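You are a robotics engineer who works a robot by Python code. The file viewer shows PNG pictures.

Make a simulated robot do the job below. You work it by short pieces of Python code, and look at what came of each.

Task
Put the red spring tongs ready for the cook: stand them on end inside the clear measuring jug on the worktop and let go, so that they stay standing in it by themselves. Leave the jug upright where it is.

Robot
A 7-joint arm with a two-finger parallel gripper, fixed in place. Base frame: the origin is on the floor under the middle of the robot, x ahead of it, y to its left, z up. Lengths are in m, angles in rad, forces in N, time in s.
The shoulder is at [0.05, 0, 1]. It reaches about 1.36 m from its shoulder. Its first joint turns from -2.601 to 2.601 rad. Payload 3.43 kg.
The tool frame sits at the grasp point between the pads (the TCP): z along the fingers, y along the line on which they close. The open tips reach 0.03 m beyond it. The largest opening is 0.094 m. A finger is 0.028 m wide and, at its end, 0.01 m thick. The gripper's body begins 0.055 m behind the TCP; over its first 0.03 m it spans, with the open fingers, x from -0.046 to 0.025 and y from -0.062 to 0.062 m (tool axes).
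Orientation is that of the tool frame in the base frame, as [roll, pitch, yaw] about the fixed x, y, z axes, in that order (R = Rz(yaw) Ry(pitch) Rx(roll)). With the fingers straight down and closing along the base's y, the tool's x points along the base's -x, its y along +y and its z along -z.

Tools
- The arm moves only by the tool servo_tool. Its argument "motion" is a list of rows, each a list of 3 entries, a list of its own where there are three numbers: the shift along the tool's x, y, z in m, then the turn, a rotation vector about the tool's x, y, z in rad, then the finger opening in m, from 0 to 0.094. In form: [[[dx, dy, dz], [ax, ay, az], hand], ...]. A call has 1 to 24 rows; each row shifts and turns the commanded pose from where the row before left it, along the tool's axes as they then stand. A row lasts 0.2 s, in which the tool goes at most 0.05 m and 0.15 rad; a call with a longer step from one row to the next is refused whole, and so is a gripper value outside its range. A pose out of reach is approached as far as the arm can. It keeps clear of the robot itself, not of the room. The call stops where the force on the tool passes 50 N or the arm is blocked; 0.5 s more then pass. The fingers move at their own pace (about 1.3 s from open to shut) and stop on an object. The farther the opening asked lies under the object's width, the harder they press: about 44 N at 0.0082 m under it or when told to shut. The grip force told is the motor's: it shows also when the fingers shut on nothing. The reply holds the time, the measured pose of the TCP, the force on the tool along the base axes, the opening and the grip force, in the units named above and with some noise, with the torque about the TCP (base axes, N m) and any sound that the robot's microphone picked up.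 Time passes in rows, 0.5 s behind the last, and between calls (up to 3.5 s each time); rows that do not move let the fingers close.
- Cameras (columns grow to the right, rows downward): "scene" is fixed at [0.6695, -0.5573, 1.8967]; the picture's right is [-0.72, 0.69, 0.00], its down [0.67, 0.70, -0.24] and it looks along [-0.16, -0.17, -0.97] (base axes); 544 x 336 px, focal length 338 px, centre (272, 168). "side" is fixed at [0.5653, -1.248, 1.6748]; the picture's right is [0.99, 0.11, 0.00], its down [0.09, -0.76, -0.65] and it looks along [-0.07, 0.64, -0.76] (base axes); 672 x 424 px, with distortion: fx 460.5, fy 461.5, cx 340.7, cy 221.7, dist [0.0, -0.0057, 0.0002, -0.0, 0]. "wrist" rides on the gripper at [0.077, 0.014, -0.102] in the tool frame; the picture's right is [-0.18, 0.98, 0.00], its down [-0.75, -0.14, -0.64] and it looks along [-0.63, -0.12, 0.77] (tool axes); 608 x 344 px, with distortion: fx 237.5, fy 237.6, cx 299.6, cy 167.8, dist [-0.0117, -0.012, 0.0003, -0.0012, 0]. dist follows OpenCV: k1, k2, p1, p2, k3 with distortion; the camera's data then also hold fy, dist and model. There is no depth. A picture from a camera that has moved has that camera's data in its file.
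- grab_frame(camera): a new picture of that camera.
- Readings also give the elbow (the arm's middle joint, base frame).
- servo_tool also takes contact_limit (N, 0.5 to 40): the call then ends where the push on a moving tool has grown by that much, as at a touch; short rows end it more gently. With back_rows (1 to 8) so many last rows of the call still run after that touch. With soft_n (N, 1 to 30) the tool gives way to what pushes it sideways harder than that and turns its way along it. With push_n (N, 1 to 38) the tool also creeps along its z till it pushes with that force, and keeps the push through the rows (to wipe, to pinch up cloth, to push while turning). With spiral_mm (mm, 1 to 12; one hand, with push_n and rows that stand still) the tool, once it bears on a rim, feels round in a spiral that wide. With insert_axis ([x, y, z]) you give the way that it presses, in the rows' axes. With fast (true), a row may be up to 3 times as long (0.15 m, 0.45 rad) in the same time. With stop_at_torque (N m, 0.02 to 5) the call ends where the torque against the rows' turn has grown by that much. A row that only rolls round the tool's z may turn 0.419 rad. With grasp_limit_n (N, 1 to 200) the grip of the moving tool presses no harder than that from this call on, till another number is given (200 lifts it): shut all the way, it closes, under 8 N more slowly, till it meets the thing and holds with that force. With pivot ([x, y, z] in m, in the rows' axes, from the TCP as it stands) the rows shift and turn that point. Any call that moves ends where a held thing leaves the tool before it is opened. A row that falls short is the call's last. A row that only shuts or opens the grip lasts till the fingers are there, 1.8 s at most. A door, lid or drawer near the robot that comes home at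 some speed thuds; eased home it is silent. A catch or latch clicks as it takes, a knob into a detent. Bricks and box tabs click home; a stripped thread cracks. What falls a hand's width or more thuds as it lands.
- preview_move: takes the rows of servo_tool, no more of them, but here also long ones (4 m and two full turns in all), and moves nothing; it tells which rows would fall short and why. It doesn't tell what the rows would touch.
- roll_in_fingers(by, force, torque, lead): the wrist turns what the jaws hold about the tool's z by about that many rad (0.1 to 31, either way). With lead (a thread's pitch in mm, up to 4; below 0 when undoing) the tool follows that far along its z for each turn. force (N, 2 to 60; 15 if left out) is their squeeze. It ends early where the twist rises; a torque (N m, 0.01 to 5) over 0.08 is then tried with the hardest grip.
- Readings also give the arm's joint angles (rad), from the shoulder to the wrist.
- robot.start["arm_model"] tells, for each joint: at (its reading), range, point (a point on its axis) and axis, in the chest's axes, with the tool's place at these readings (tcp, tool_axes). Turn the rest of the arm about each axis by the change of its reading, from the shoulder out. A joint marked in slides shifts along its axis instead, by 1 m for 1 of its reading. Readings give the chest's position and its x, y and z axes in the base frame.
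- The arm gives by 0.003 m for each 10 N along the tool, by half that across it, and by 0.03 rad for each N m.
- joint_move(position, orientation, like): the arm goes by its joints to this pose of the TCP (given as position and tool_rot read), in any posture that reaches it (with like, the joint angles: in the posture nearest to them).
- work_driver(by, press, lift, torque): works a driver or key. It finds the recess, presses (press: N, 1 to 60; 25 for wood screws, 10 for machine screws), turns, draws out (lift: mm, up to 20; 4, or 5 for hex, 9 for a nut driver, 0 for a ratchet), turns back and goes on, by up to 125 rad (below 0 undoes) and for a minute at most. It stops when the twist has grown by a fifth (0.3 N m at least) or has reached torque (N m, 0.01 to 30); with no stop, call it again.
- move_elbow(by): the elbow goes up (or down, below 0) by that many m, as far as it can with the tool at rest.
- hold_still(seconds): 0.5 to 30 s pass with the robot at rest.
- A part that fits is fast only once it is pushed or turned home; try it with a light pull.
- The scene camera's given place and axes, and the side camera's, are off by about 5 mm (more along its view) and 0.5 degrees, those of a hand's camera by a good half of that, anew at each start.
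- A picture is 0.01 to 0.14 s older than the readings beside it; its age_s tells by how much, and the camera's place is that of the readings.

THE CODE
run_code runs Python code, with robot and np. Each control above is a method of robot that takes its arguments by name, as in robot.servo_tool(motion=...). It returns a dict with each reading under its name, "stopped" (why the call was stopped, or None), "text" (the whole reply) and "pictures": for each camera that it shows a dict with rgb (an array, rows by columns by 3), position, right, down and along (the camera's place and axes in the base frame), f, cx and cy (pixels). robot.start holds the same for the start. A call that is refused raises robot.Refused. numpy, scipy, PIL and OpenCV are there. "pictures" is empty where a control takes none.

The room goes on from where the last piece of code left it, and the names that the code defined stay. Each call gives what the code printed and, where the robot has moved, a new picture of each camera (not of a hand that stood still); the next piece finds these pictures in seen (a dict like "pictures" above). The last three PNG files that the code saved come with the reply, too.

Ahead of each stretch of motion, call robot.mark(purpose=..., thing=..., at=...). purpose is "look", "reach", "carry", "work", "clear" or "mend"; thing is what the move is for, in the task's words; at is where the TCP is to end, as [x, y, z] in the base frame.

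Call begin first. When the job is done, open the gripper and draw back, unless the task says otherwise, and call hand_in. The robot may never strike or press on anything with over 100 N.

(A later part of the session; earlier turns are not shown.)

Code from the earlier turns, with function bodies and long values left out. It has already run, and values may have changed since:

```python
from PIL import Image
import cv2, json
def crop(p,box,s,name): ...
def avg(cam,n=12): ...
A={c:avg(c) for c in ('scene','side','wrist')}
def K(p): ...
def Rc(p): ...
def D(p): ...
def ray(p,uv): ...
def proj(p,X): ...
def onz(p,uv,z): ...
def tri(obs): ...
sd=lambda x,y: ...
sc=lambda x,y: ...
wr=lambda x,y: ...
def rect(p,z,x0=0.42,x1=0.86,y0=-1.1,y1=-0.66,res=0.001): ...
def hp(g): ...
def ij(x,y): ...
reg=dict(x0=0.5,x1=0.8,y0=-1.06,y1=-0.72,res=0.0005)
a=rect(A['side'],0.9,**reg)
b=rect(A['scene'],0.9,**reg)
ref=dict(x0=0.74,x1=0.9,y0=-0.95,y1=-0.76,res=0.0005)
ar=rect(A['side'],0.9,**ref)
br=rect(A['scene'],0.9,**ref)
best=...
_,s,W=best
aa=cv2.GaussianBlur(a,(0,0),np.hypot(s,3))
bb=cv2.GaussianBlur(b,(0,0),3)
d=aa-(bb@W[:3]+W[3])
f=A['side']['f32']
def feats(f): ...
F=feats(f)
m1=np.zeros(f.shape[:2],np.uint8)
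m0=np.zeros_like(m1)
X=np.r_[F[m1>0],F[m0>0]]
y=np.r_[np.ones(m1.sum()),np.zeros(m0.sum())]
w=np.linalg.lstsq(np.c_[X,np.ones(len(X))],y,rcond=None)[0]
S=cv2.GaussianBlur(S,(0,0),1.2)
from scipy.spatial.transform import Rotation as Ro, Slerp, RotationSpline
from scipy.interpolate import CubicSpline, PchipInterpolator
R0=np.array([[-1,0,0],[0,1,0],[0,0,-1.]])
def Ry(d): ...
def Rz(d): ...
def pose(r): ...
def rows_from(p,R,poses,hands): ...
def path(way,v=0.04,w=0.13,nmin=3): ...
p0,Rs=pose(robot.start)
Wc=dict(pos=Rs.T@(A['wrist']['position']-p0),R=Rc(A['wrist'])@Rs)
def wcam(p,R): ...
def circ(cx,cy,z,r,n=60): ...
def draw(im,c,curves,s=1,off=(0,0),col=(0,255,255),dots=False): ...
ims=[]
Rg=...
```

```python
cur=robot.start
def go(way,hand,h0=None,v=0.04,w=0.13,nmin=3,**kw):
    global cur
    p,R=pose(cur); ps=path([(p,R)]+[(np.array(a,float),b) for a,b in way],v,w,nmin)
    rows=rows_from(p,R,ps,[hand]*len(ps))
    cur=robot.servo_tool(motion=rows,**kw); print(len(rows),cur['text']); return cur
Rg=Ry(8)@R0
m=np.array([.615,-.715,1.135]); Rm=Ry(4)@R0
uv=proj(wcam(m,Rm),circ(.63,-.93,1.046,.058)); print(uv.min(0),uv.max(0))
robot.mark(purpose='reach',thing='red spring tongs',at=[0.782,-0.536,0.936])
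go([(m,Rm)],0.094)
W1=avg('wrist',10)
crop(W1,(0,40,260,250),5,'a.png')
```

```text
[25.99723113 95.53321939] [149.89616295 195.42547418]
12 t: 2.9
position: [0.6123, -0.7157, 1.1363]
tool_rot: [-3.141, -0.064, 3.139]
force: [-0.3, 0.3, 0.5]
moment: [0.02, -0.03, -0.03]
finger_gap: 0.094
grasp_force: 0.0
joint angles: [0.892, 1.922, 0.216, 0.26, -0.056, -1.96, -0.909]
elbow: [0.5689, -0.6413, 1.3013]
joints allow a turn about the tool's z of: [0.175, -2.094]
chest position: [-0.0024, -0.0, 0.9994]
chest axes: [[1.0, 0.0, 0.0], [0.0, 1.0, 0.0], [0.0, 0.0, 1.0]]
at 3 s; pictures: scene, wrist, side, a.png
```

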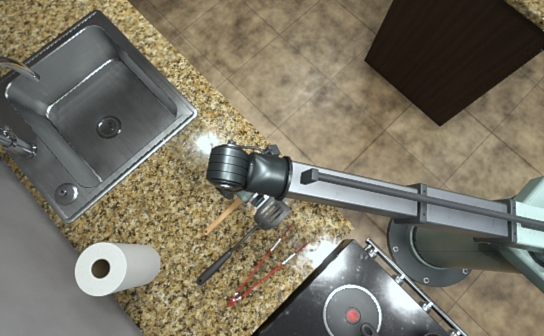

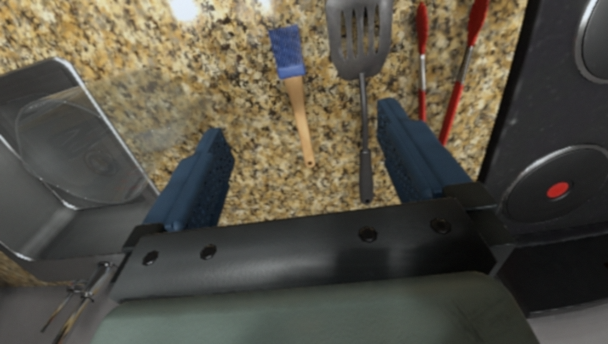

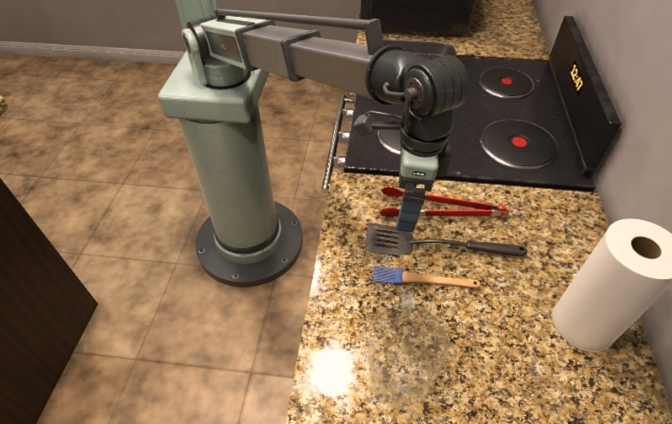

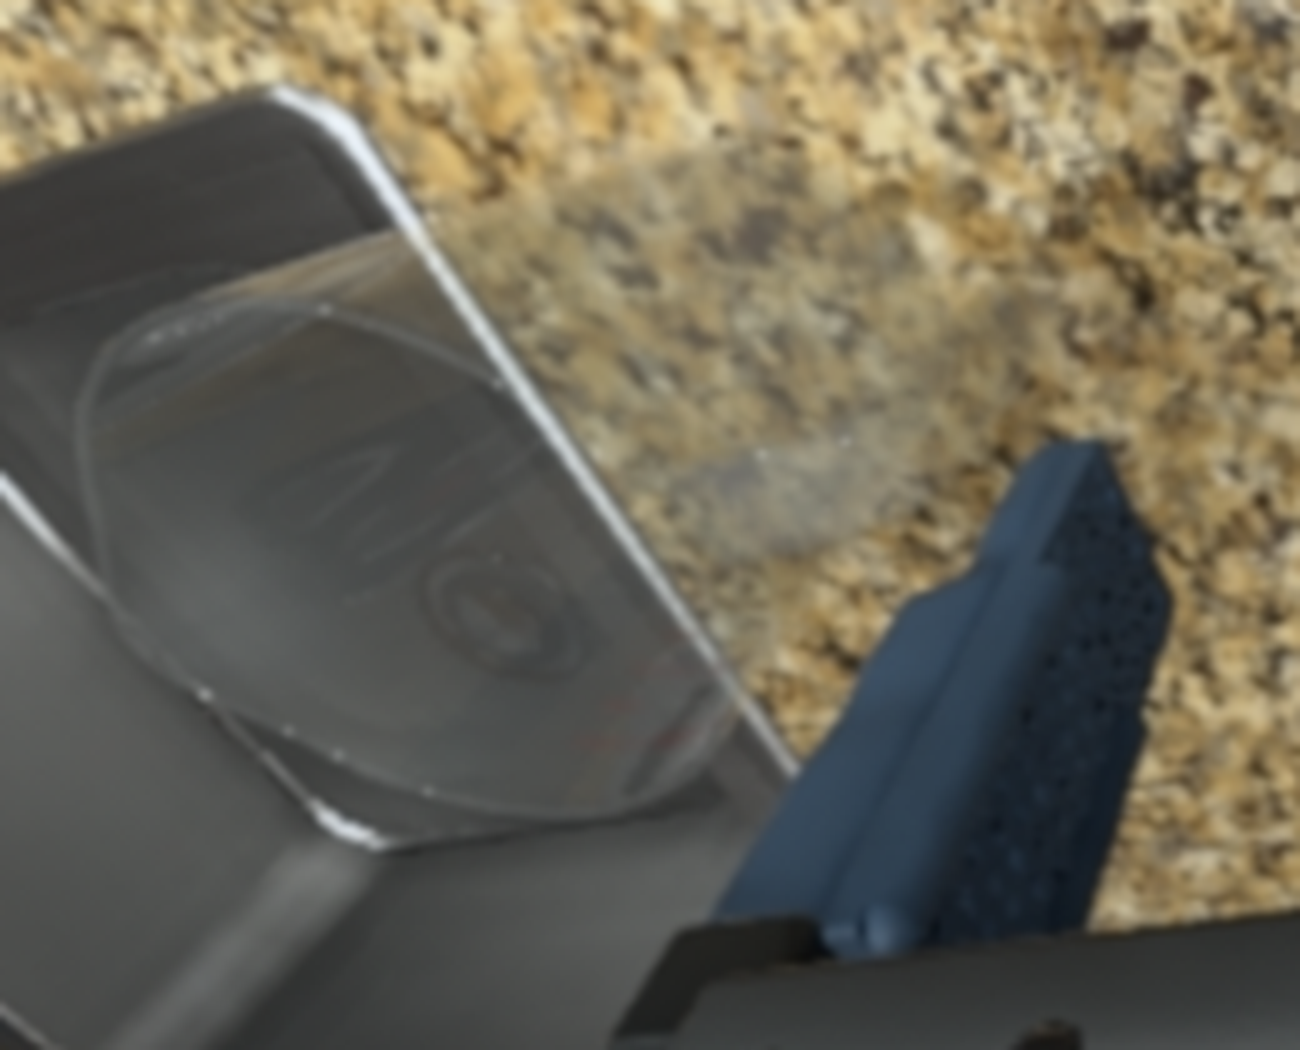

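```python
from scipy.optimize import least_squares
for reg_ in [(0.72,0.84,-0.80,-0.74),(0.56,0.62,-0.86,-0.76),(0.64,0.8,-0.71,-0.655),(0.55,0.58,-1.0,-0.8),(0.6,0.8,-0.49,-0.44)]:
    a=hp(rect(A['side'],0.9,*reg_)); e=0.012
    b=hp(rect(W1,0.9,reg_[0]-e,reg_[1]+e,reg_[2]-e,reg_[3]+e))
    mm=cv2.matchTemplate(b,a,cv2.TM_CCOEFF_NORMED); _,v,_,l=cv2.minMaxLoc(mm); print(reg_,round(v,2),'wrist-side dx,dy mm',l[0]-12,-(l[1]-12))
wp=[(x/5-.5,40+y/5-.5) for x,y in [(325,310),(410,340),(498,384),(230,300),(150,320),(100,360),(80,420),(205,695),(288,731),(339,755),(428,791),(560,812),(650,797),(730,735)]]
sp=[proj(A['side'],[0.5+x*.0005,-0.72-y*.0005,0.9])[0] for x,y in [(433,260),(421,212),(388,168),(338,136),(164,212),(152,270),(424,340)]]+[(330+x/6-.5,270+y/6-.5) for x,y in [(703,385),(695,540),(575,645)]]
def res(q):
    return [np.hypot(*(onz(c,u,q[2])[:2]-q[:2]))-q[3] for c,us in((W1,wp),(A['side'],sp)) for u in us]
o=least_squares(res,[.63,-.93,1.046,.058],loss='soft_l1',f_scale=.001); J=o.x; print(J,np.round(o.fun*1000,1))
bp=[onz(W1,(x/5-.5,40+y/5-.5),0.9) for x,y in [(640,152),(720,142),(800,152),(870,185),(915,235)]]
print([round(np.hypot(*(b[:2]-J[:2])),4) for b in bp])
def over(p,box,s,curves,name,dots=True):
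    im=np.array(Image.fromarray(p['rgb']).crop(box).resize(((box[2]-box[0])*s,(box[3]-box[1])*s),Image.LANCZOS))
    Image.fromarray(draw(im,p,curves,s,np.array(box[:2]),dots=dots)).save(name)
JC=[circ(J[0],J[1],J[2],J[3]),circ(J[0],J[1],.9,.048)]
over(W1,(0,40,260,250),4,JC,'a.png'); over(A['side'],(330,270,500,424),5,JC,'b.png'); over(A['scene'],(140,100,260,200),7,JC,'c.png')
```

```text
(0.72, 0.84, -0.8, -0.74) 0.92 wrist-side dx,dy mm 3 -4
(0.56, 0.62, -0.86, -0.76) 0.94 wrist-side dx,dy mm 0 -5
(0.64, 0.8, -0.71, -0.655) 0.92 wrist-side dx,dy mm 2 -2
(0.55, 0.58, -1.0, -0.8) 0.71 wrist-side dx,dy mm 0 -7
(0.6, 0.8, -0.49, -0.44) 0.74 wrist-side dx,dy mm 0 1
[ 0.62835161 -0.93508794  1.05327414  0.05932754] [ 0.5  0.2  0.4  0.4  0.   0.2 -0.1  7.9  1.  -0.5 -0.4 -0.2  0.5  2.9
 -0.7 -0.1 -0.3  0.3 -3.5 -4.8  1.1 -0.9 -0.7 -0.4]
[np.float64(0.0523), np.float64(0.047), np.float64(0.0475), np.float64(0.0493), np.float64(0.0484)]
at 3 s; pictures: a.png, b.png, c.png
```

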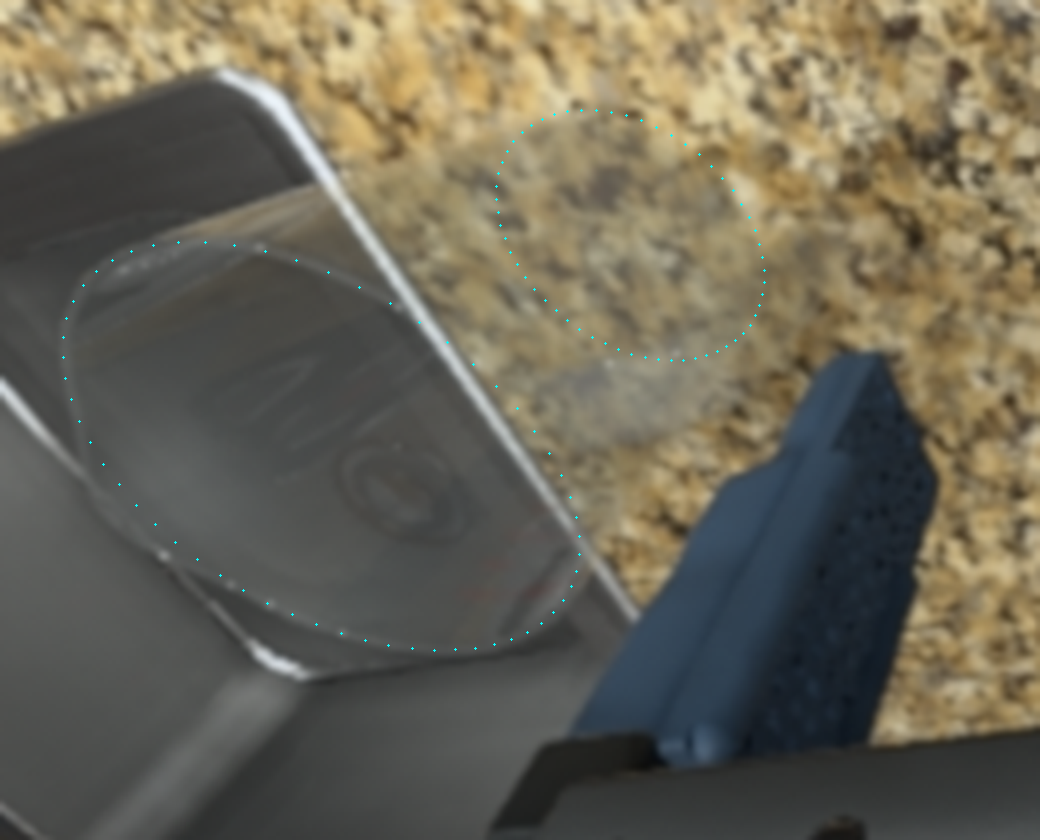

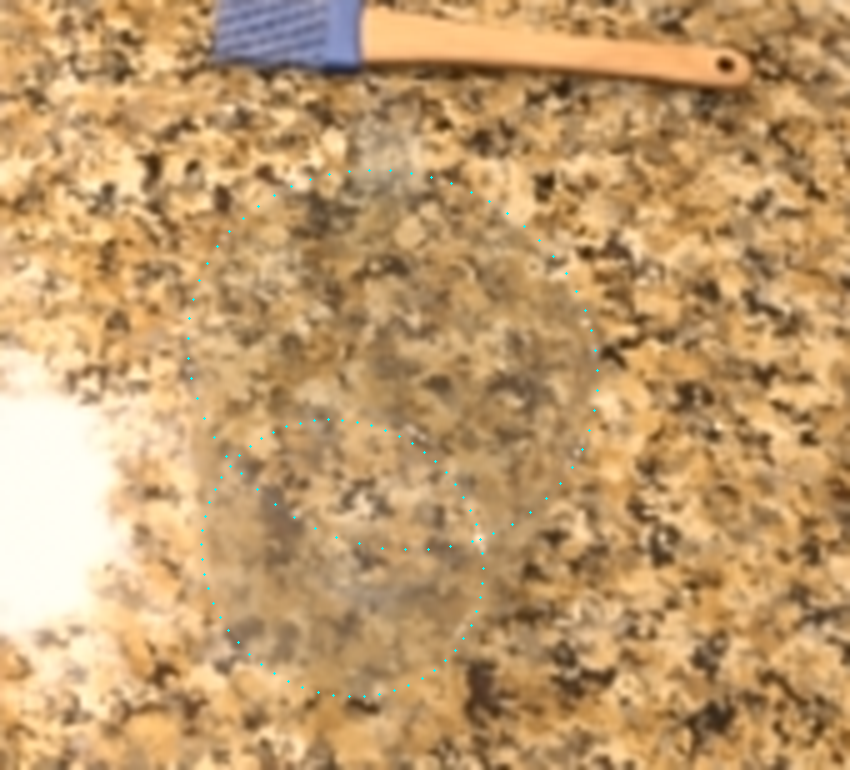

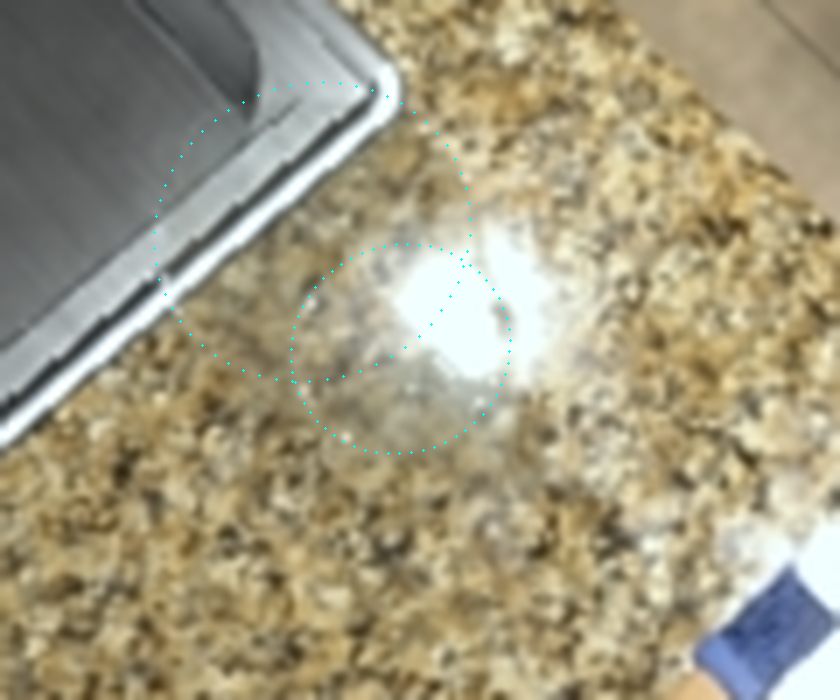

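```python
g=np.array([.782,-.536,.938])
go([((.745,-.585,1.06),Ry(7)@R0),(g-0.055*Rg[:,2],Rg)],0.062)
W2=avg('wrist',8)
crop(W2,(120,0,480,240),3,'a.png')
```

```text
10 t: 5.2
position: [0.7888, -0.5358, 0.9891]
tool_rot: [-3.137, -0.143, -3.137]
force: [-0.1, -0.3, -0.4]
moment: [0.04, 0.0, -0.01]
finger_gap: 0.0621
grasp_force: 0.0
joint angles: [0.609, 1.768, 0.208, 0.246, -0.089, -1.881, -0.635]
elbow: [0.7388, -0.4819, 1.1679]
joints allow a turn about the tool's z of: [3.491, -2.269]
chest position: [-0.0024, -0.0, 0.9994]
chest axes: [[1.0, 0.0, 0.0], [0.0, 1.0, 0.0], [0.0, 0.0, 1.0]]
at 5 s; pictures: scene, wrist, side, a.png
```

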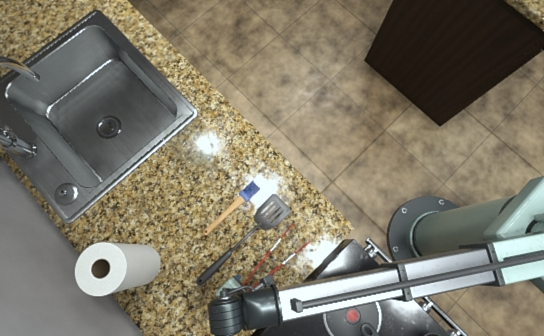

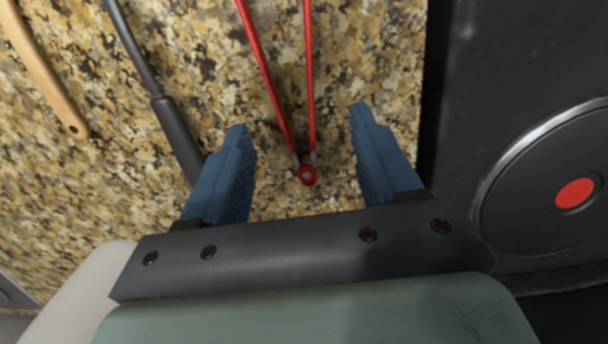

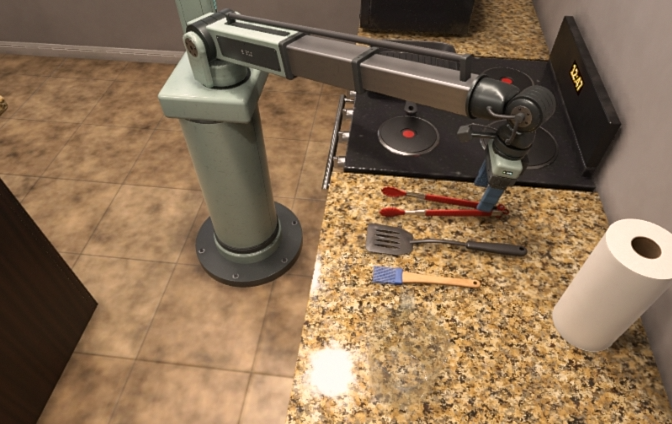

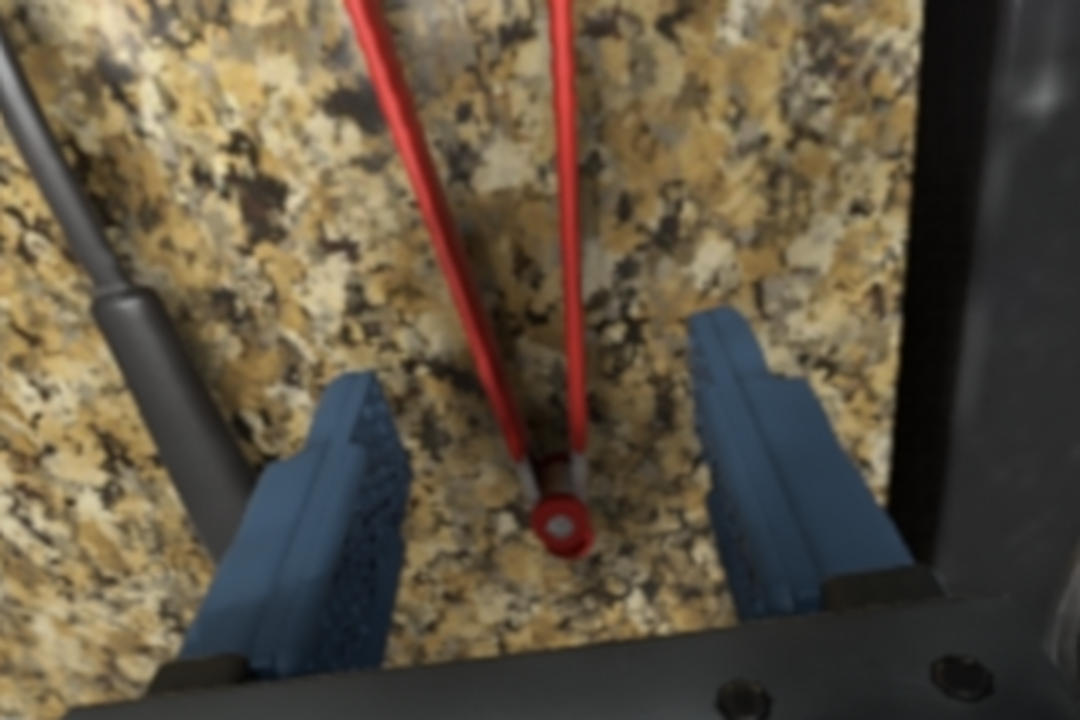

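```python
w2=lambda x,y:(120+x/3-.5,y/3-.5)
for u in [(363,3),(440,230),(515,452),(561,3),(570,230),(578,448)]: print(u,onz(W2,w2(*u),0.922).round(4))
print('pivot',tri([(W2,w2(560,525)),(A['side'],(370+1047/8-.5,170+295/8-.5))]))
print('brush hole',tri([(W2,(74,129.5)),(W1,(310,163.5))]))
for reg_ in [(0.70,0.78,-0.615,-0.575),(0.72,0.8,-0.705,-0.66),(0.72,0.79,-0.5,-0.45)]:
  for z in (0.896,0.9,0.904,0.908):
    e=0.012;out=[]
    for c in (W1,A['side'],A['scene']):
        a=hp(rect(W2,z,*reg_)); b=hp(rect(c,z,reg_[0]-e,reg_[1]+e,reg_[2]-e,reg_[3]+e))
        mm=cv2.matchTemplate(b,a,cv2.TM_CCOEFF_NORMED); _,v,_,l=cv2.minMaxLoc(mm); out.append((round(v,2),l[0]-12,-(l[1]-12)))
    print(reg_,z,out)
p,R=pose(cur)
tips=[p+R@np.array([x,y,.03]) for x in(.014,-.014) for y in(-.031,.031)]
print((proj(W2,tips)-[120,0]+.5)*3)
S2=avg('side',5); over(S2,(450,140,550,240),8,[np.array([p+R@np.array([x,y,.03]) for x in(.014,-.014) for y in(-.041,.031)])],'a.png')
```

```text
(363, 3) [ 0.7097 -0.5609  0.922 ]
(440, 230) [ 0.7564 -0.5563  0.922 ]
(515, 452) [ 0.818  -0.5503  0.922 ]
(561, 3) [ 0.7171 -0.5205  0.922 ]
(570, 230) [ 0.7617 -0.5257  0.922 ]
(578, 448) [ 0.8196 -0.5326  0.922 ]
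pivot (array([ 0.8349, -0.5404,  0.9349]), [0.0009, 0.0009])
brush hole (array([ 0.7683, -0.7287,  0.9207]), [0.0007, 0.0007])
(0.7, 0.78, -0.615, -0.575) 0.896 [(0.19, 4, -2), (0.72, 3, 12), (0.77, 1, 9)]
(0.7, 0.78, -0.615, -0.575) 0.9 [(0.21, 1, -5), (0.78, 2, 9), (0.79, 1, 8)]
(0.7, 0.78, -0.615, -0.575) 0.904 [(0.2, -1, -7), (0.77, 2, 4), (0.78, 1, 7)]
(0.7, 0.78, -0.615, -0.575) 0.908 [(0.19, -4, -9), (0.78, 1, -1), (0.79, 1, 5)]
(0.72, 0.8, -0.705, -0.66) 0.896 [(0.58, 5, 12), (0.14, 6, -2), (0.38, 0, 12)]
(0.72, 0.8, -0.705, -0.66) 0.9 [(0.85, 4, 11), (0.75, 1, 12), (0.74, 0, 12)]
(0.72, 0.8, -0.705, -0.66) 0.904 [(0.83, 2, 8), (0.8, 1, 8), (0.8, 0, 10)]
(0.72, 0.8, -0.705, -0.66) 0.908 [(0.88, -1, 4), (0.86, 0, 1), (0.88, 1, 7)]
(0.72, 0.79, -0.5, -0.45) 0.896 [(0.56, 6, 6), (0.42, 3, 6), (0.52, 0, 1)]
(0.72, 0.79, -0.5, -0.45) 0.9 [(0.55, 4, 4), (0.44, 2, 3), (0.54, 1, 2)]
(0.72, 0.79, -0.5, -0.45) 0.904 [(0.55, 2, 3), (0.46, 2, 0), (0.56, 1, 2)]
(0.72, 0.79, -0.5, -0.45) 0.908 [(0.55, 0, 1), (0.48, 2, -4), (0.57, 1, 3)]
[[377.82603762 351.67717978]
 [683.4922837  298.75357496]
 [417.90578105 460.362595  ]
 [690.90013847 418.38355485]]
at 5 s; pictures: a.png
```

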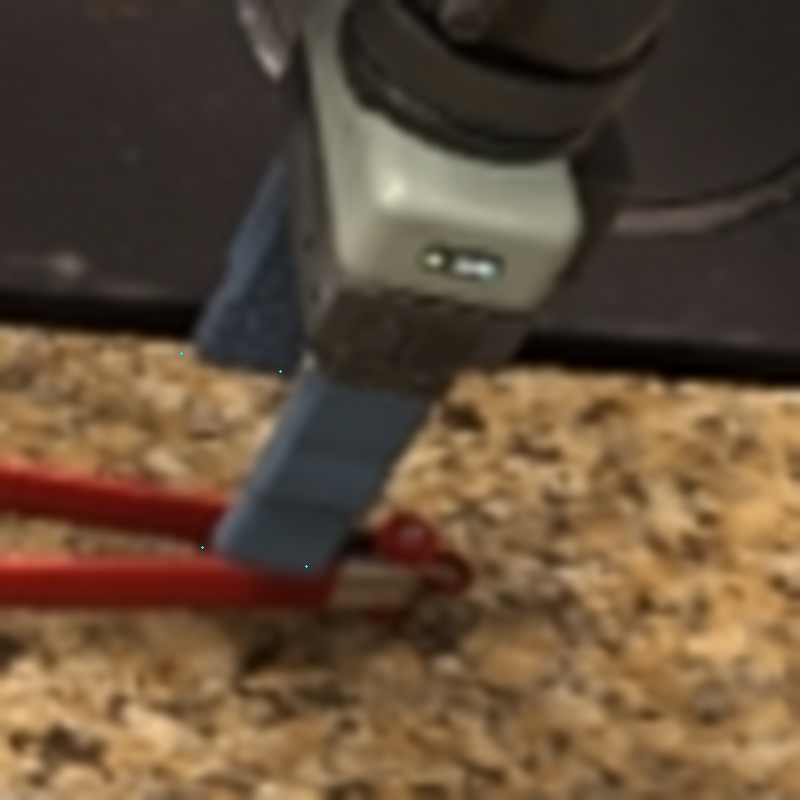

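```python
def matches(c1,c2,z,xr,yr,step=0.03,h=0.022,e=0.018,thr=0.78):
    out=[]
    R_=dict(x0=xr[0]-.05,x1=xr[1]+.05,y0=yr[0]-.05,y1=yr[1]+.05)
    r1=rect(c1,z,**R_); r2=rect(c2,z,**R_); a=hp(r1); b=hp(r2); H=int(h*1000);E=int(e*1000)
    for x in np.arange(*xr,step):
        for y in np.arange(*yr,step):
            j=int(round((x-R_['x0'])*1000)); i=int(round((R_['y1']-y)*1000))
            ok=True
            for r in (r1,r2):
                q=cv2.GaussianBlur(r[i-H-4:i+H+5,j-H-4:j+H+5],(0,0),3)
                gr=(q[...,0]>q[...,2]+8)&(q[...,1]>0.6*q[...,0])&(q[...,1]>60)
                if gr.mean()<0.97: ok=False
            if not ok: continue
            mm=cv2.matchTemplate(b[i-H-E:i+H+E+1,j-H-E:j+H+E+1],a[i-H:i+H+1,j-H:j+H+1],cv2.TM_CCOEFF_NORMED); _,v,_,l=cv2.minMaxLoc(mm)
            if v<thr or min(l)==0 or max(l)==2*E: continue
            sub=lambda m0,m1,m2:0.5*(m0-m2)/(m0-2*m1+m2)
            dx=l[0]-E+sub(*mm[l[1],l[0]-1:l[0]+2]); dy=l[1]-E+sub(*mm[l[1]-1:l[1]+2,l[0]])
            out.append((proj(c1,[x,y,z])[0],proj(c2,[x+dx/1000,y-dy/1000,z])[0]))
    return out
V={'side':A['side'],'scene':A['scene'],'w0':A['wrist'],'w1':W1,'w2':W2}
MM={}
for a_,b_ in [('side','scene'),('side','w0'),('side','w1'),('side','w2'),('scene','w1'),('scene','w2'),('w1','w2'),('w0','w1'),('scene','w0')]:
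    MM[a_,b_]=matches(V[a_],V[b_],0.904,(0.48,1.04),(-1.0,-0.45)); print(a_,b_,len(MM[a_,b_]))
def adj(c,d):
    c=dict(c); M=Rc(c); c['position']=c['position']+M.T@d[:3]; M=Ro.from_rotvec(d[3:]).as_matrix()@M
    c.update(right=M[0],down=M[1],along=M[2]); return c
def onzs(c,uv,z):
    n=cv2.undistortPoints(np.array(uv,float).reshape(-1,1,2),K(c),D(c)).reshape(-1,2); d=np.c_[n,np.ones(len(n))]@Rc(c)
    return c['position']+d*((z-c['position'][2])/d[:,2])[:,None]
def cams(q): return {'side':adj(V['side'],q[1:7]),'scene':adj(V['scene'],q[7:13]),'w0':adj(V['w0'],q[13:19]+q[19:25]),'w1':adj(W1,q[13:19]+q[25:31]),'w2':adj(W2,q[13:19]+q[31:37])}
sig=np.array([.004,.004,.008,.006,.006,.006]*2+[.0025,.0025,.004,.004,.004,.004]+[.0005]*3+[.002]*3+[.0005]*3+[.002]*3+[.0005]*3+[.002]*3)
def resb(q):
    C=cams(q); r=[q[1:]/sig]
    for (a_,b_),m in MM.items():
        if m:
            m=np.array(m); r.append(((proj(C[a_],onzs(C[b_],m[:,1],q[0]))-m[:,0])/0.4).ravel())
    return np.concatenate(r)
o=least_squares(resb,np.r_[.904,np.zeros(36)],x_scale=.003,loss='soft_l1',f_scale=2); Q=o.x
print(Q[0],np.sqrt(np.linalg.inv(o.jac.T@o.jac)[0,0]),o.fun[36:].std()); print(Q[1:].reshape(-1,6).round(4))
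C=cams(Q)
for n,a,b in [('tip far',(246,122),(682,604)),('tip near',(239,209),(614,535)),('near red end',(686,209),(389,811)),('ring end',(757,210),(352,861))]: print(n,tri([(C['side'],sd(*a)),(C['scene'],sc(*b))]))
for u in [(363,3),(440,230),(515,452),(561,3),(570,230),(578,448)]: print(u,onz(C['w2'],w2(*u),Q[0]+.022).round(4))
def res(q): return [np.hypot(*(onz(c,u,q[2])[:2]-q[:2]))-q[3] for c,us in((C['w1'],wp),(C['side'],sp)) for u in us]
o=least_squares(res,[.63,-.93,1.046,.058],loss='soft_l1',f_scale=.001); J=o.x; print(J)
p,R=pose(cur)
for u1,u2 in [((372,371),None),((690,318),(196,354))]:
    o_,d_=ray(C['w2'],w2(*u1)); o_=R.T@(o_-p); d_=R.T@d_; print('tip corner if z=.03',o_+d_*(.03-o_[2])/d_[2])
    if u2: X,e=tri([(C['w2'],w2(*u1)),(C['side'],(450+u2[0]/8-.5,140+u2[1]/8-.5))]); print(R.T@(X-p),e)
```

```text
side scene 143
side w0 42
side w1 65
side w2 27
scene w1 72
scene w2 18
w1 w2 21
w0 w1 31
scene w0 38
0.9093639682640783 0.002584353634646934 0.1887556162592802
[[ 0.0007 -0.0008  0.0013 -0.0024  0.0019  0.0016]
 [-0.0007 -0.0019 -0.0023 -0.0018 -0.0007 -0.0021]
 [ 0.0003 -0.0007  0.0011 -0.0017 -0.0008 -0.0023]
 [ 0.0001 -0.0003  0.0004  0.      0.0006  0.    ]
 [-0.0001  0.0007 -0.0005  0.001   0.0002  0.0007]
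 [ 0.0001 -0.0003  0.0001 -0.0015 -0.0011 -0.0013]]
tip far (array([ 0.572 , -0.505 ,  0.9234]), [0.0002, 0.0002])
tip near (array([ 0.5725, -0.5724,  0.9242]), [0.0002, 0.0002])
near red end (array([ 0.8137, -0.5462,  0.9261]), [0.0001, 0.0001])
ring end (array([ 0.8534, -0.5398,  0.9233]), [0.0002, 0.0002])
(363, 3) [ 0.7102 -0.5574  0.9314]
(440, 230) [ 0.754  -0.5532  0.9314]
(515, 452) [ 0.8118 -0.5476  0.9314]
(561, 3) [ 0.7173 -0.5195  0.9314]
(570, 230) [ 0.7591 -0.5245  0.9314]
(578, 448) [ 0.8133 -0.531   0.9314]
[ 0.62783704 -0.93231722  1.05418913  0.05891221]
tip corner if z=.03 [ 0.01120911 -0.03212771  0.03      ]
tip corner if z=.03 [0.01073736 0.03264705 0.03      ]
[0.01296404 0.03209596 0.02596696] [0.0002, 0.0002]
at 5 s; pictures: none, as the robot has not moved
```

```python
ZT=Q[0]
g=np.array([.779,-.5388,.945])
robot.mark(purpose='reach',thing='red spring tongs',at=g.tolist())
go([(g,Rg)],0.062,v=0.025,contact_limit=5)
if cur['stopped'] is None:
    cur=robot.servo_tool(motion=[[[0,0,0],[0,0,0],0.0]]); print(cur['text'])
    crop(cur['pictures']['side'] if 'side' in cur['pictures'] else avg('side',2),(370,150,550,250),6,'a.png')
```

```text
4 t: 7.5
position: [0.7798, -0.5373, 0.9447]
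tool_rot: [3.139, -0.136, 3.139]
force: [-0.6, -0.2, -0.5]
moment: [0.01, -0.01, -0.02]
finger_gap: 0.0621
grasp_force: 0.0
joint angles: [0.618, 1.724, 0.201, 0.239, -0.079, -1.836, -0.63]
elbow: [0.725, -0.4797, 1.1284]
joints allow a turn about the tool's z of: [3.491, -2.269]
chest position: [-0.0024, -0.0, 0.9994]
chest axes: [[1.0, 0.0, 0.0], [0.0, 1.0, 0.0], [0.0, 0.0, 1.0]]
t: 8.6
position: [0.78, -0.5373, 0.945]
tool_rot: [3.141, -0.136, 3.139]
force: [-0.5, 0.2, -0.2]
mean force: [0.01, -0.18, 0.02]
moment: [0.01, 0.02, 0.02]
finger_gap: 0.0131
grasp_force: 44.0
joint angles: [0.618, 1.724, 0.201, 0.239, -0.079, -1.836, -0.63]
elbow: [0.725, -0.4797, 1.1284]
joints allow a turn about the tool's z of: [3.491, -2.269]
chest position: [-0.0024, -0.0, 0.9994]
chest axes: [[1.0, 0.0, 0.0], [0.0, 1.0, 0.0], [0.0, 0.0, 1.0]]
at 9 s; pictures: scene, wrist, side, a.png
```

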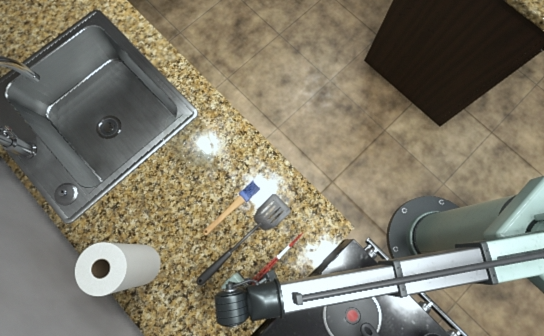

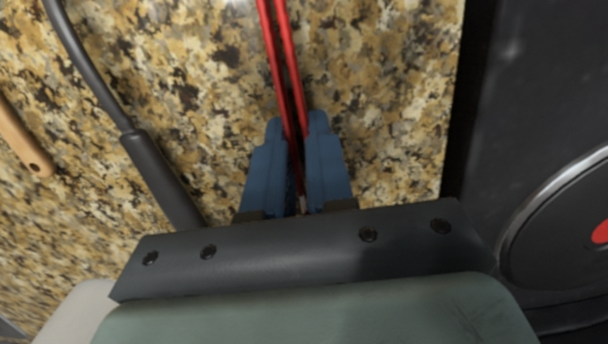

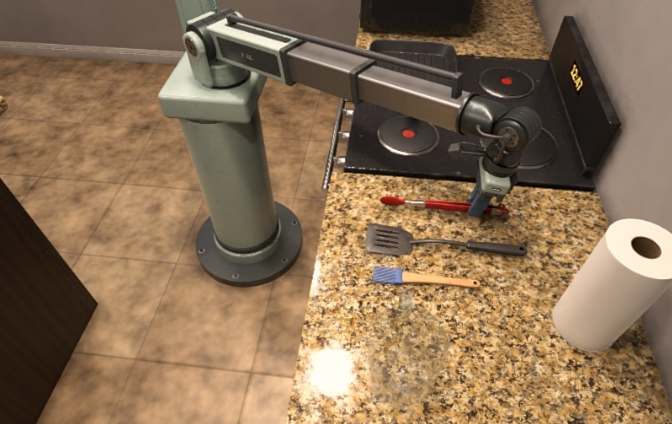

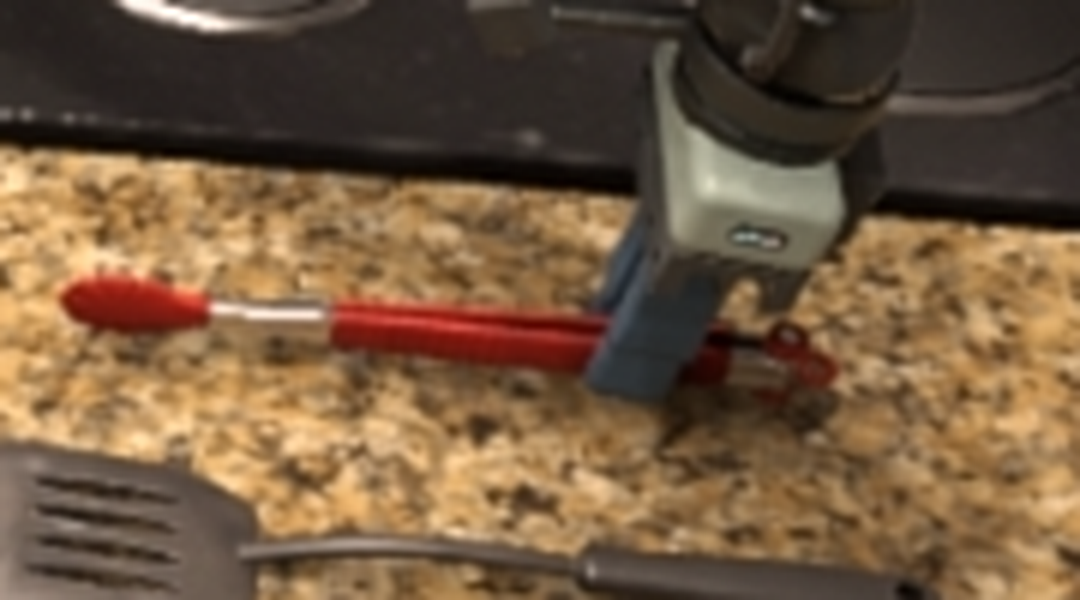

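```python
pg,Rgm=pose(cur); Wg=avg('wrist',3)
tipT=Rgm.T@(np.array([.570,-.5373,.924])-pg); endT=Rgm.T@(np.array([.8534,-.5373,.924])-pg)
def bytip(t,rot,yaw):
    R=Rz(yaw)@Ry(rot)@Rgm; return np.array(t)-R@tipT,R
way=[(pg+[0,-.003,.06],Ry(-4)@Rgm),bytip((.60,-.65,1.06),-38,-6),bytip((.62,-.82,1.108),-63,-12),bytip((J[0],J[1],1.095),-73,-15)]
ps=path([(pg,Rgm)]+way,0.04,0.11); rows=rows_from(pg,Rgm,ps,[0]*len(ps))
print(len(rows),max(np.linalg.norm(r[0]) for r in rows),max(np.linalg.norm(r[1]) for r in rows))
fin=bytip((J[0],J[1],.914),-73,-15)
pv=robot.preview_move(motion=rows_from(pg,Rgm,ps+[fin],[0]*(len(ps)+1)))['text']; print(pv)
if 'every row is in reach' in pv:
    robot.mark(purpose='carry',thing='red spring tongs',at=fin[0].tolist())
    go(way,0.0,v=0.04,w=0.11)
    S3=avg('side',5);N3=avg('scene',5);W3=avg('wrist',3)
    crop(S3,(320,150,560,424),4,'a.png');crop(N3,(90,60,270,200),5,'b.png')
```

```text
18 0.041174093803248095 0.09685035236092839
every row is in reach
18 t: 12.7
position: [0.6713, -0.9455, 1.303]
tool_rot: [3.13, 1.134, 2.875]
force: [-0.3, 0.6, -1.2]
moment: [0.0, -0.03, 0.0]
finger_gap: 0.0131
grasp_force: 43.5
joint angles: [1.11, 1.939, 0.271, 0.305, 0.845, -1.157, -0.873]
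elbow: [0.4555, -0.8157, 1.3491]
joints allow a turn about the tool's z of: [3.84, -2.094]
chest position: [-0.0024, -0.0001, 0.9994]
chest axes: [[1.0, 0.0, 0.0], [0.0, 1.0, 0.0001], [0.0, -0.0001, 1.0]]
at 13 s; pictures: scene, wrist, side, a.png, b.png
```

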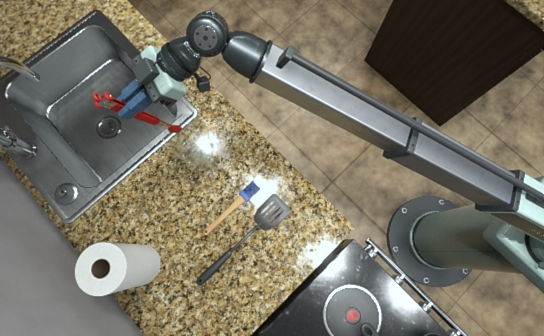

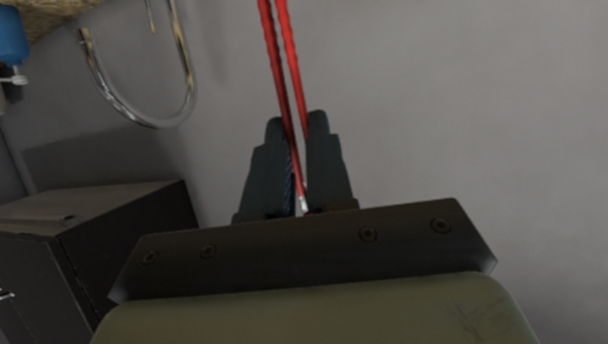

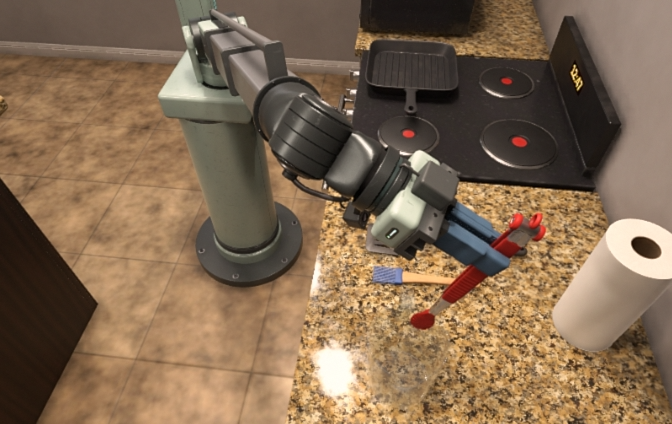

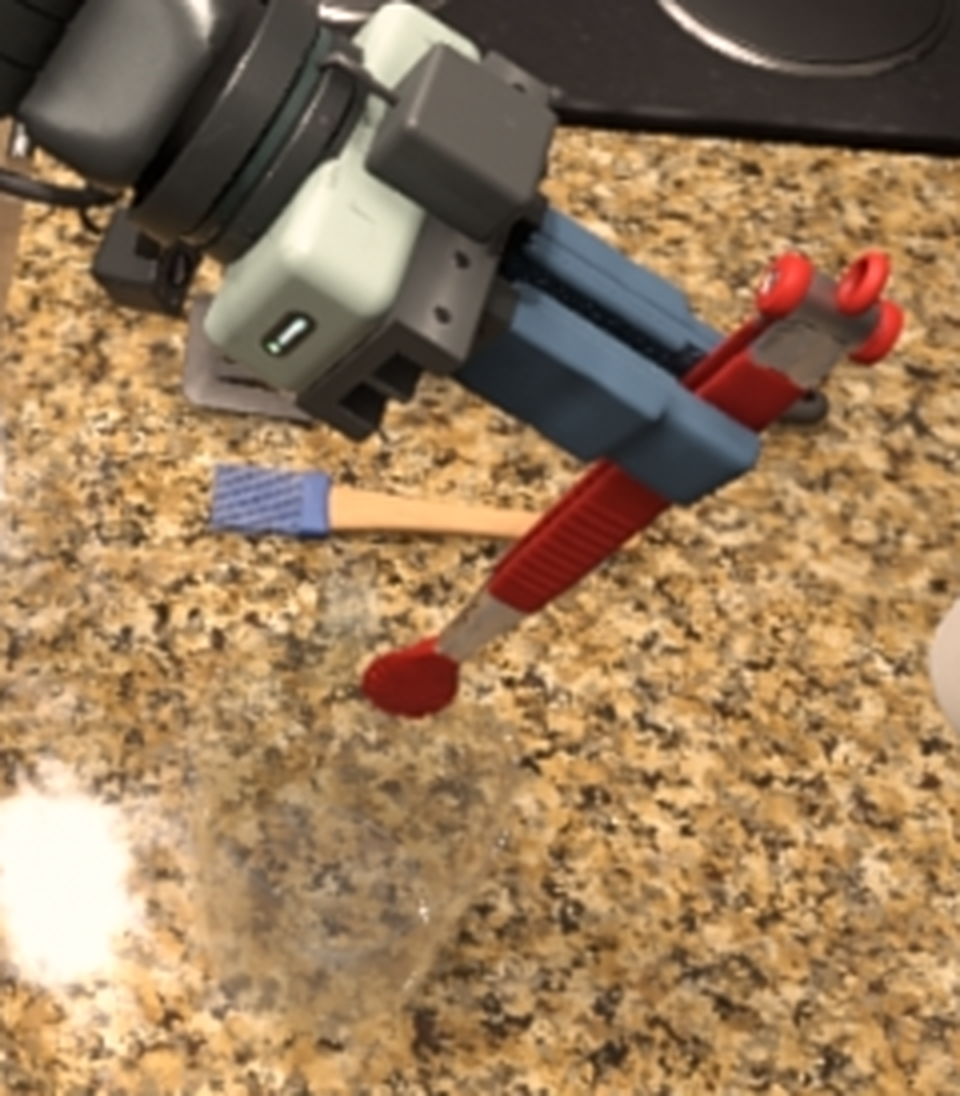

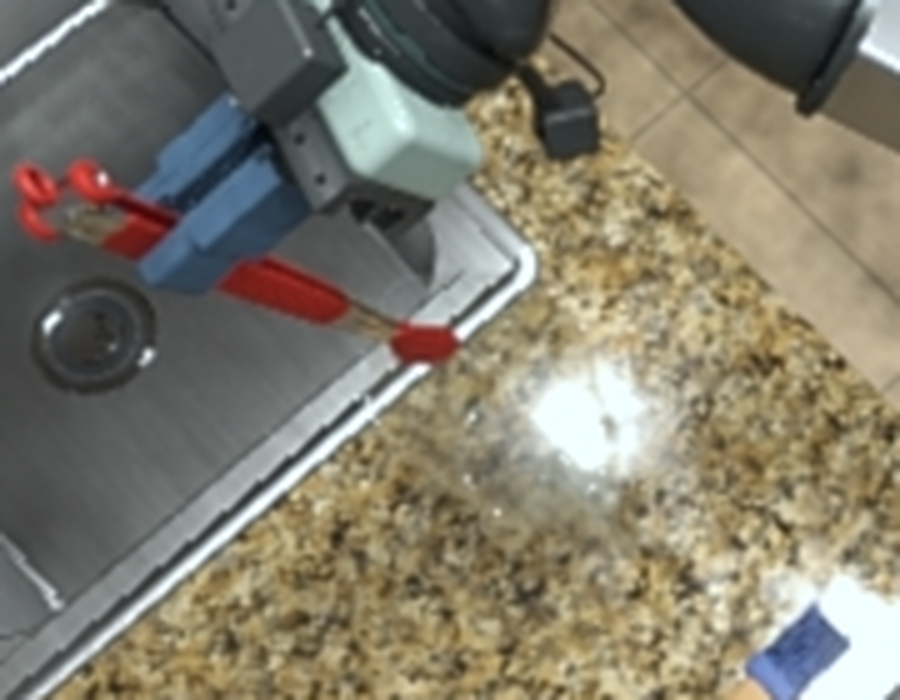

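```python
p,R=pose(cur); tip=p+R@tipT; end=p+R@endT; ax=(end-tip)/np.linalg.norm(end-tip); print(tip,end,ax, tip+ax*.026)
X,e=tri([(C['side'],(320+411/4-.5,150+681/4-.5)),(C['scene'],(90+427/5-.5,60+344/5-.5))]); print('paddle centre',X,e)
print('ring',tri([(C['side'],(320+863/4-.5,150+281/4-.5)),(C['scene'],(90+34/5-.5,60+184/5-.5))]), end-ax*.008)
print('cam housing',tri([(C['side'],(320+138/4-.5,150+262/4-.5)),(C['scene'],(90+567/5-.5,60+122/5-.5))]),W3['position'])
JC=[circ(J[0],J[1],J[2],J[3]),circ(J[0],J[1],ZT,.048),np.linspace(tip,end,30),np.linspace(tip,tip-[0,0,.18],10)]
over(dict(C['side'],rgb=S3['rgb']),(320,200,560,424),4,JC,'a.png'); over(dict(C['scene'],rgb=N3['rgb']),(90,60,270,200),5,JC,'b.png')
```

```text
[ 0.63062974 -0.93439569  1.09620632] [ 0.71170648 -0.95621371  1.36688343] [ 0.28608587 -0.07698666  0.95510624] [ 0.63806798 -0.93639734  1.12103909]
paddle centre [ 0.6393 -0.9337  1.1178] [0.0006, 0.0006]
ring (array([ 0.7087, -0.9571,  1.3596]), [0.0002, 0.0002]) [ 0.70941779 -0.95559782  1.35924258]
cam housing (array([ 0.5413, -0.8936,  1.2722]), [0.0009, 0.0009]) [ 0.5539 -0.898   1.2748]
at 13 s; pictures: a.png, b.png
```

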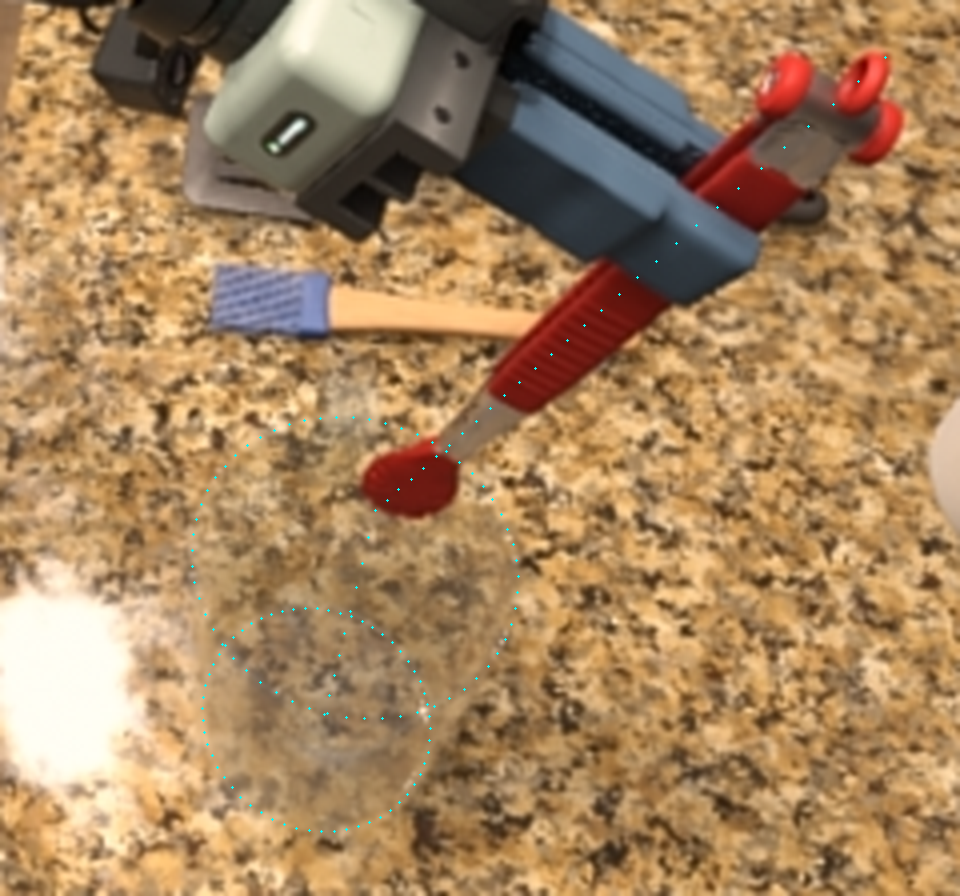

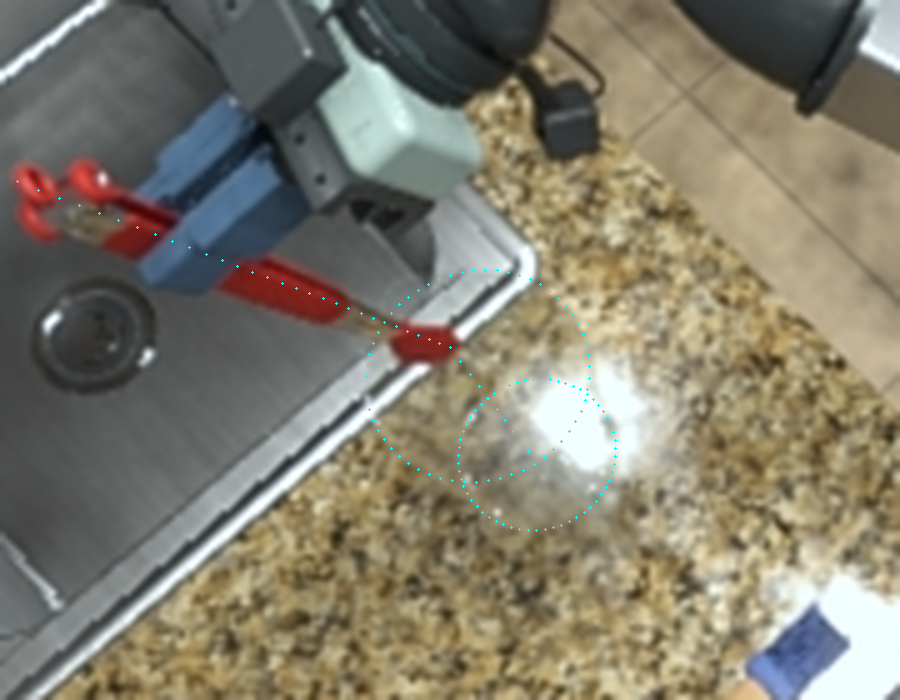

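```python
tx,ty=J[0]-.003,J[1]
robot.mark(purpose='carry',thing='red spring tongs',at=bytip((tx,ty,.914),-73,-15)[0].tolist())
go([bytip((tx,ty,.940),-73,-15)],0.0,v=0.025)
if cur['stopped'] is None and np.linalg.norm(cur['force'])<3:
    go([bytip((tx,ty,.908),-73,-15)],0.0,v=0.0025,contact_limit=2)
p,R=pose(cur); tip=p+R@tipT; end=p+R@endT; print(tip)
S4=avg('side',5);N4=avg('scene',5)
JC=[circ(J[0],J[1],J[2],J[3]),circ(J[0],J[1],ZT,.048),np.linspace(tip,end,30)]
over(dict(C['side'],rgb=S4['rgb']),(290,220,530,424),4,JC,'a.png'); over(dict(C['scene'],rgb=N4['rgb']),(90,60,270,200),5,JC,'b.png')
```

```text
9 t: 14.8
position: [0.666, -0.9407, 1.1433]
tool_rot: [3.128, 1.134, 2.866]
force: [0.2, 0.9, -1.3]
moment: [0.04, 0.01, 0.03]
finger_gap: 0.0131
grasp_force: 43.8
joint angles: [1.112, 1.796, 0.246, 0.278, 0.895, -1.059, -0.991]
elbow: [0.4486, -0.806, 1.2062]
joints allow a turn about the tool's z of: [4.014, -1.92]
chest position: [-0.0023, -0.0001, 0.9994]
chest axes: [[1.0, 0.0, -0.0001], [0.0, 1.0, 0.0001], [0.0001, -0.0001, 1.0]]
14 t: 17.4
position: [0.6623, -0.9416, 1.1264]
tool_rot: [3.14, 1.14, 2.875]
force: [0.1, 0.3, 0.6]
moment: [0.02, 0.01, -0.03]
finger_gap: 0.013
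grasp_force: 44.3
joint angles: [1.115, 1.78, 0.243, 0.274, 0.909, -1.047, -1.014]
elbow: [0.4449, -0.807, 1.1906]
joints allow a turn about the tool's z of: [4.014, -1.92]
chest position: [-0.0024, -0.0, 0.9994]
chest axes: [[1.0, 0.0, 0.0], [0.0, 1.0, 0.0], [0.0, 0.0, 1.0]]
stopped in row 10: the force on the tool changed by as much as was asked; the commanded pose now lies on the row's line, as far along as the tool got
[ 0.62269539 -0.93129756  0.91935813]
at 17 s; pictures: scene, wrist, side, a.png, b.png
```

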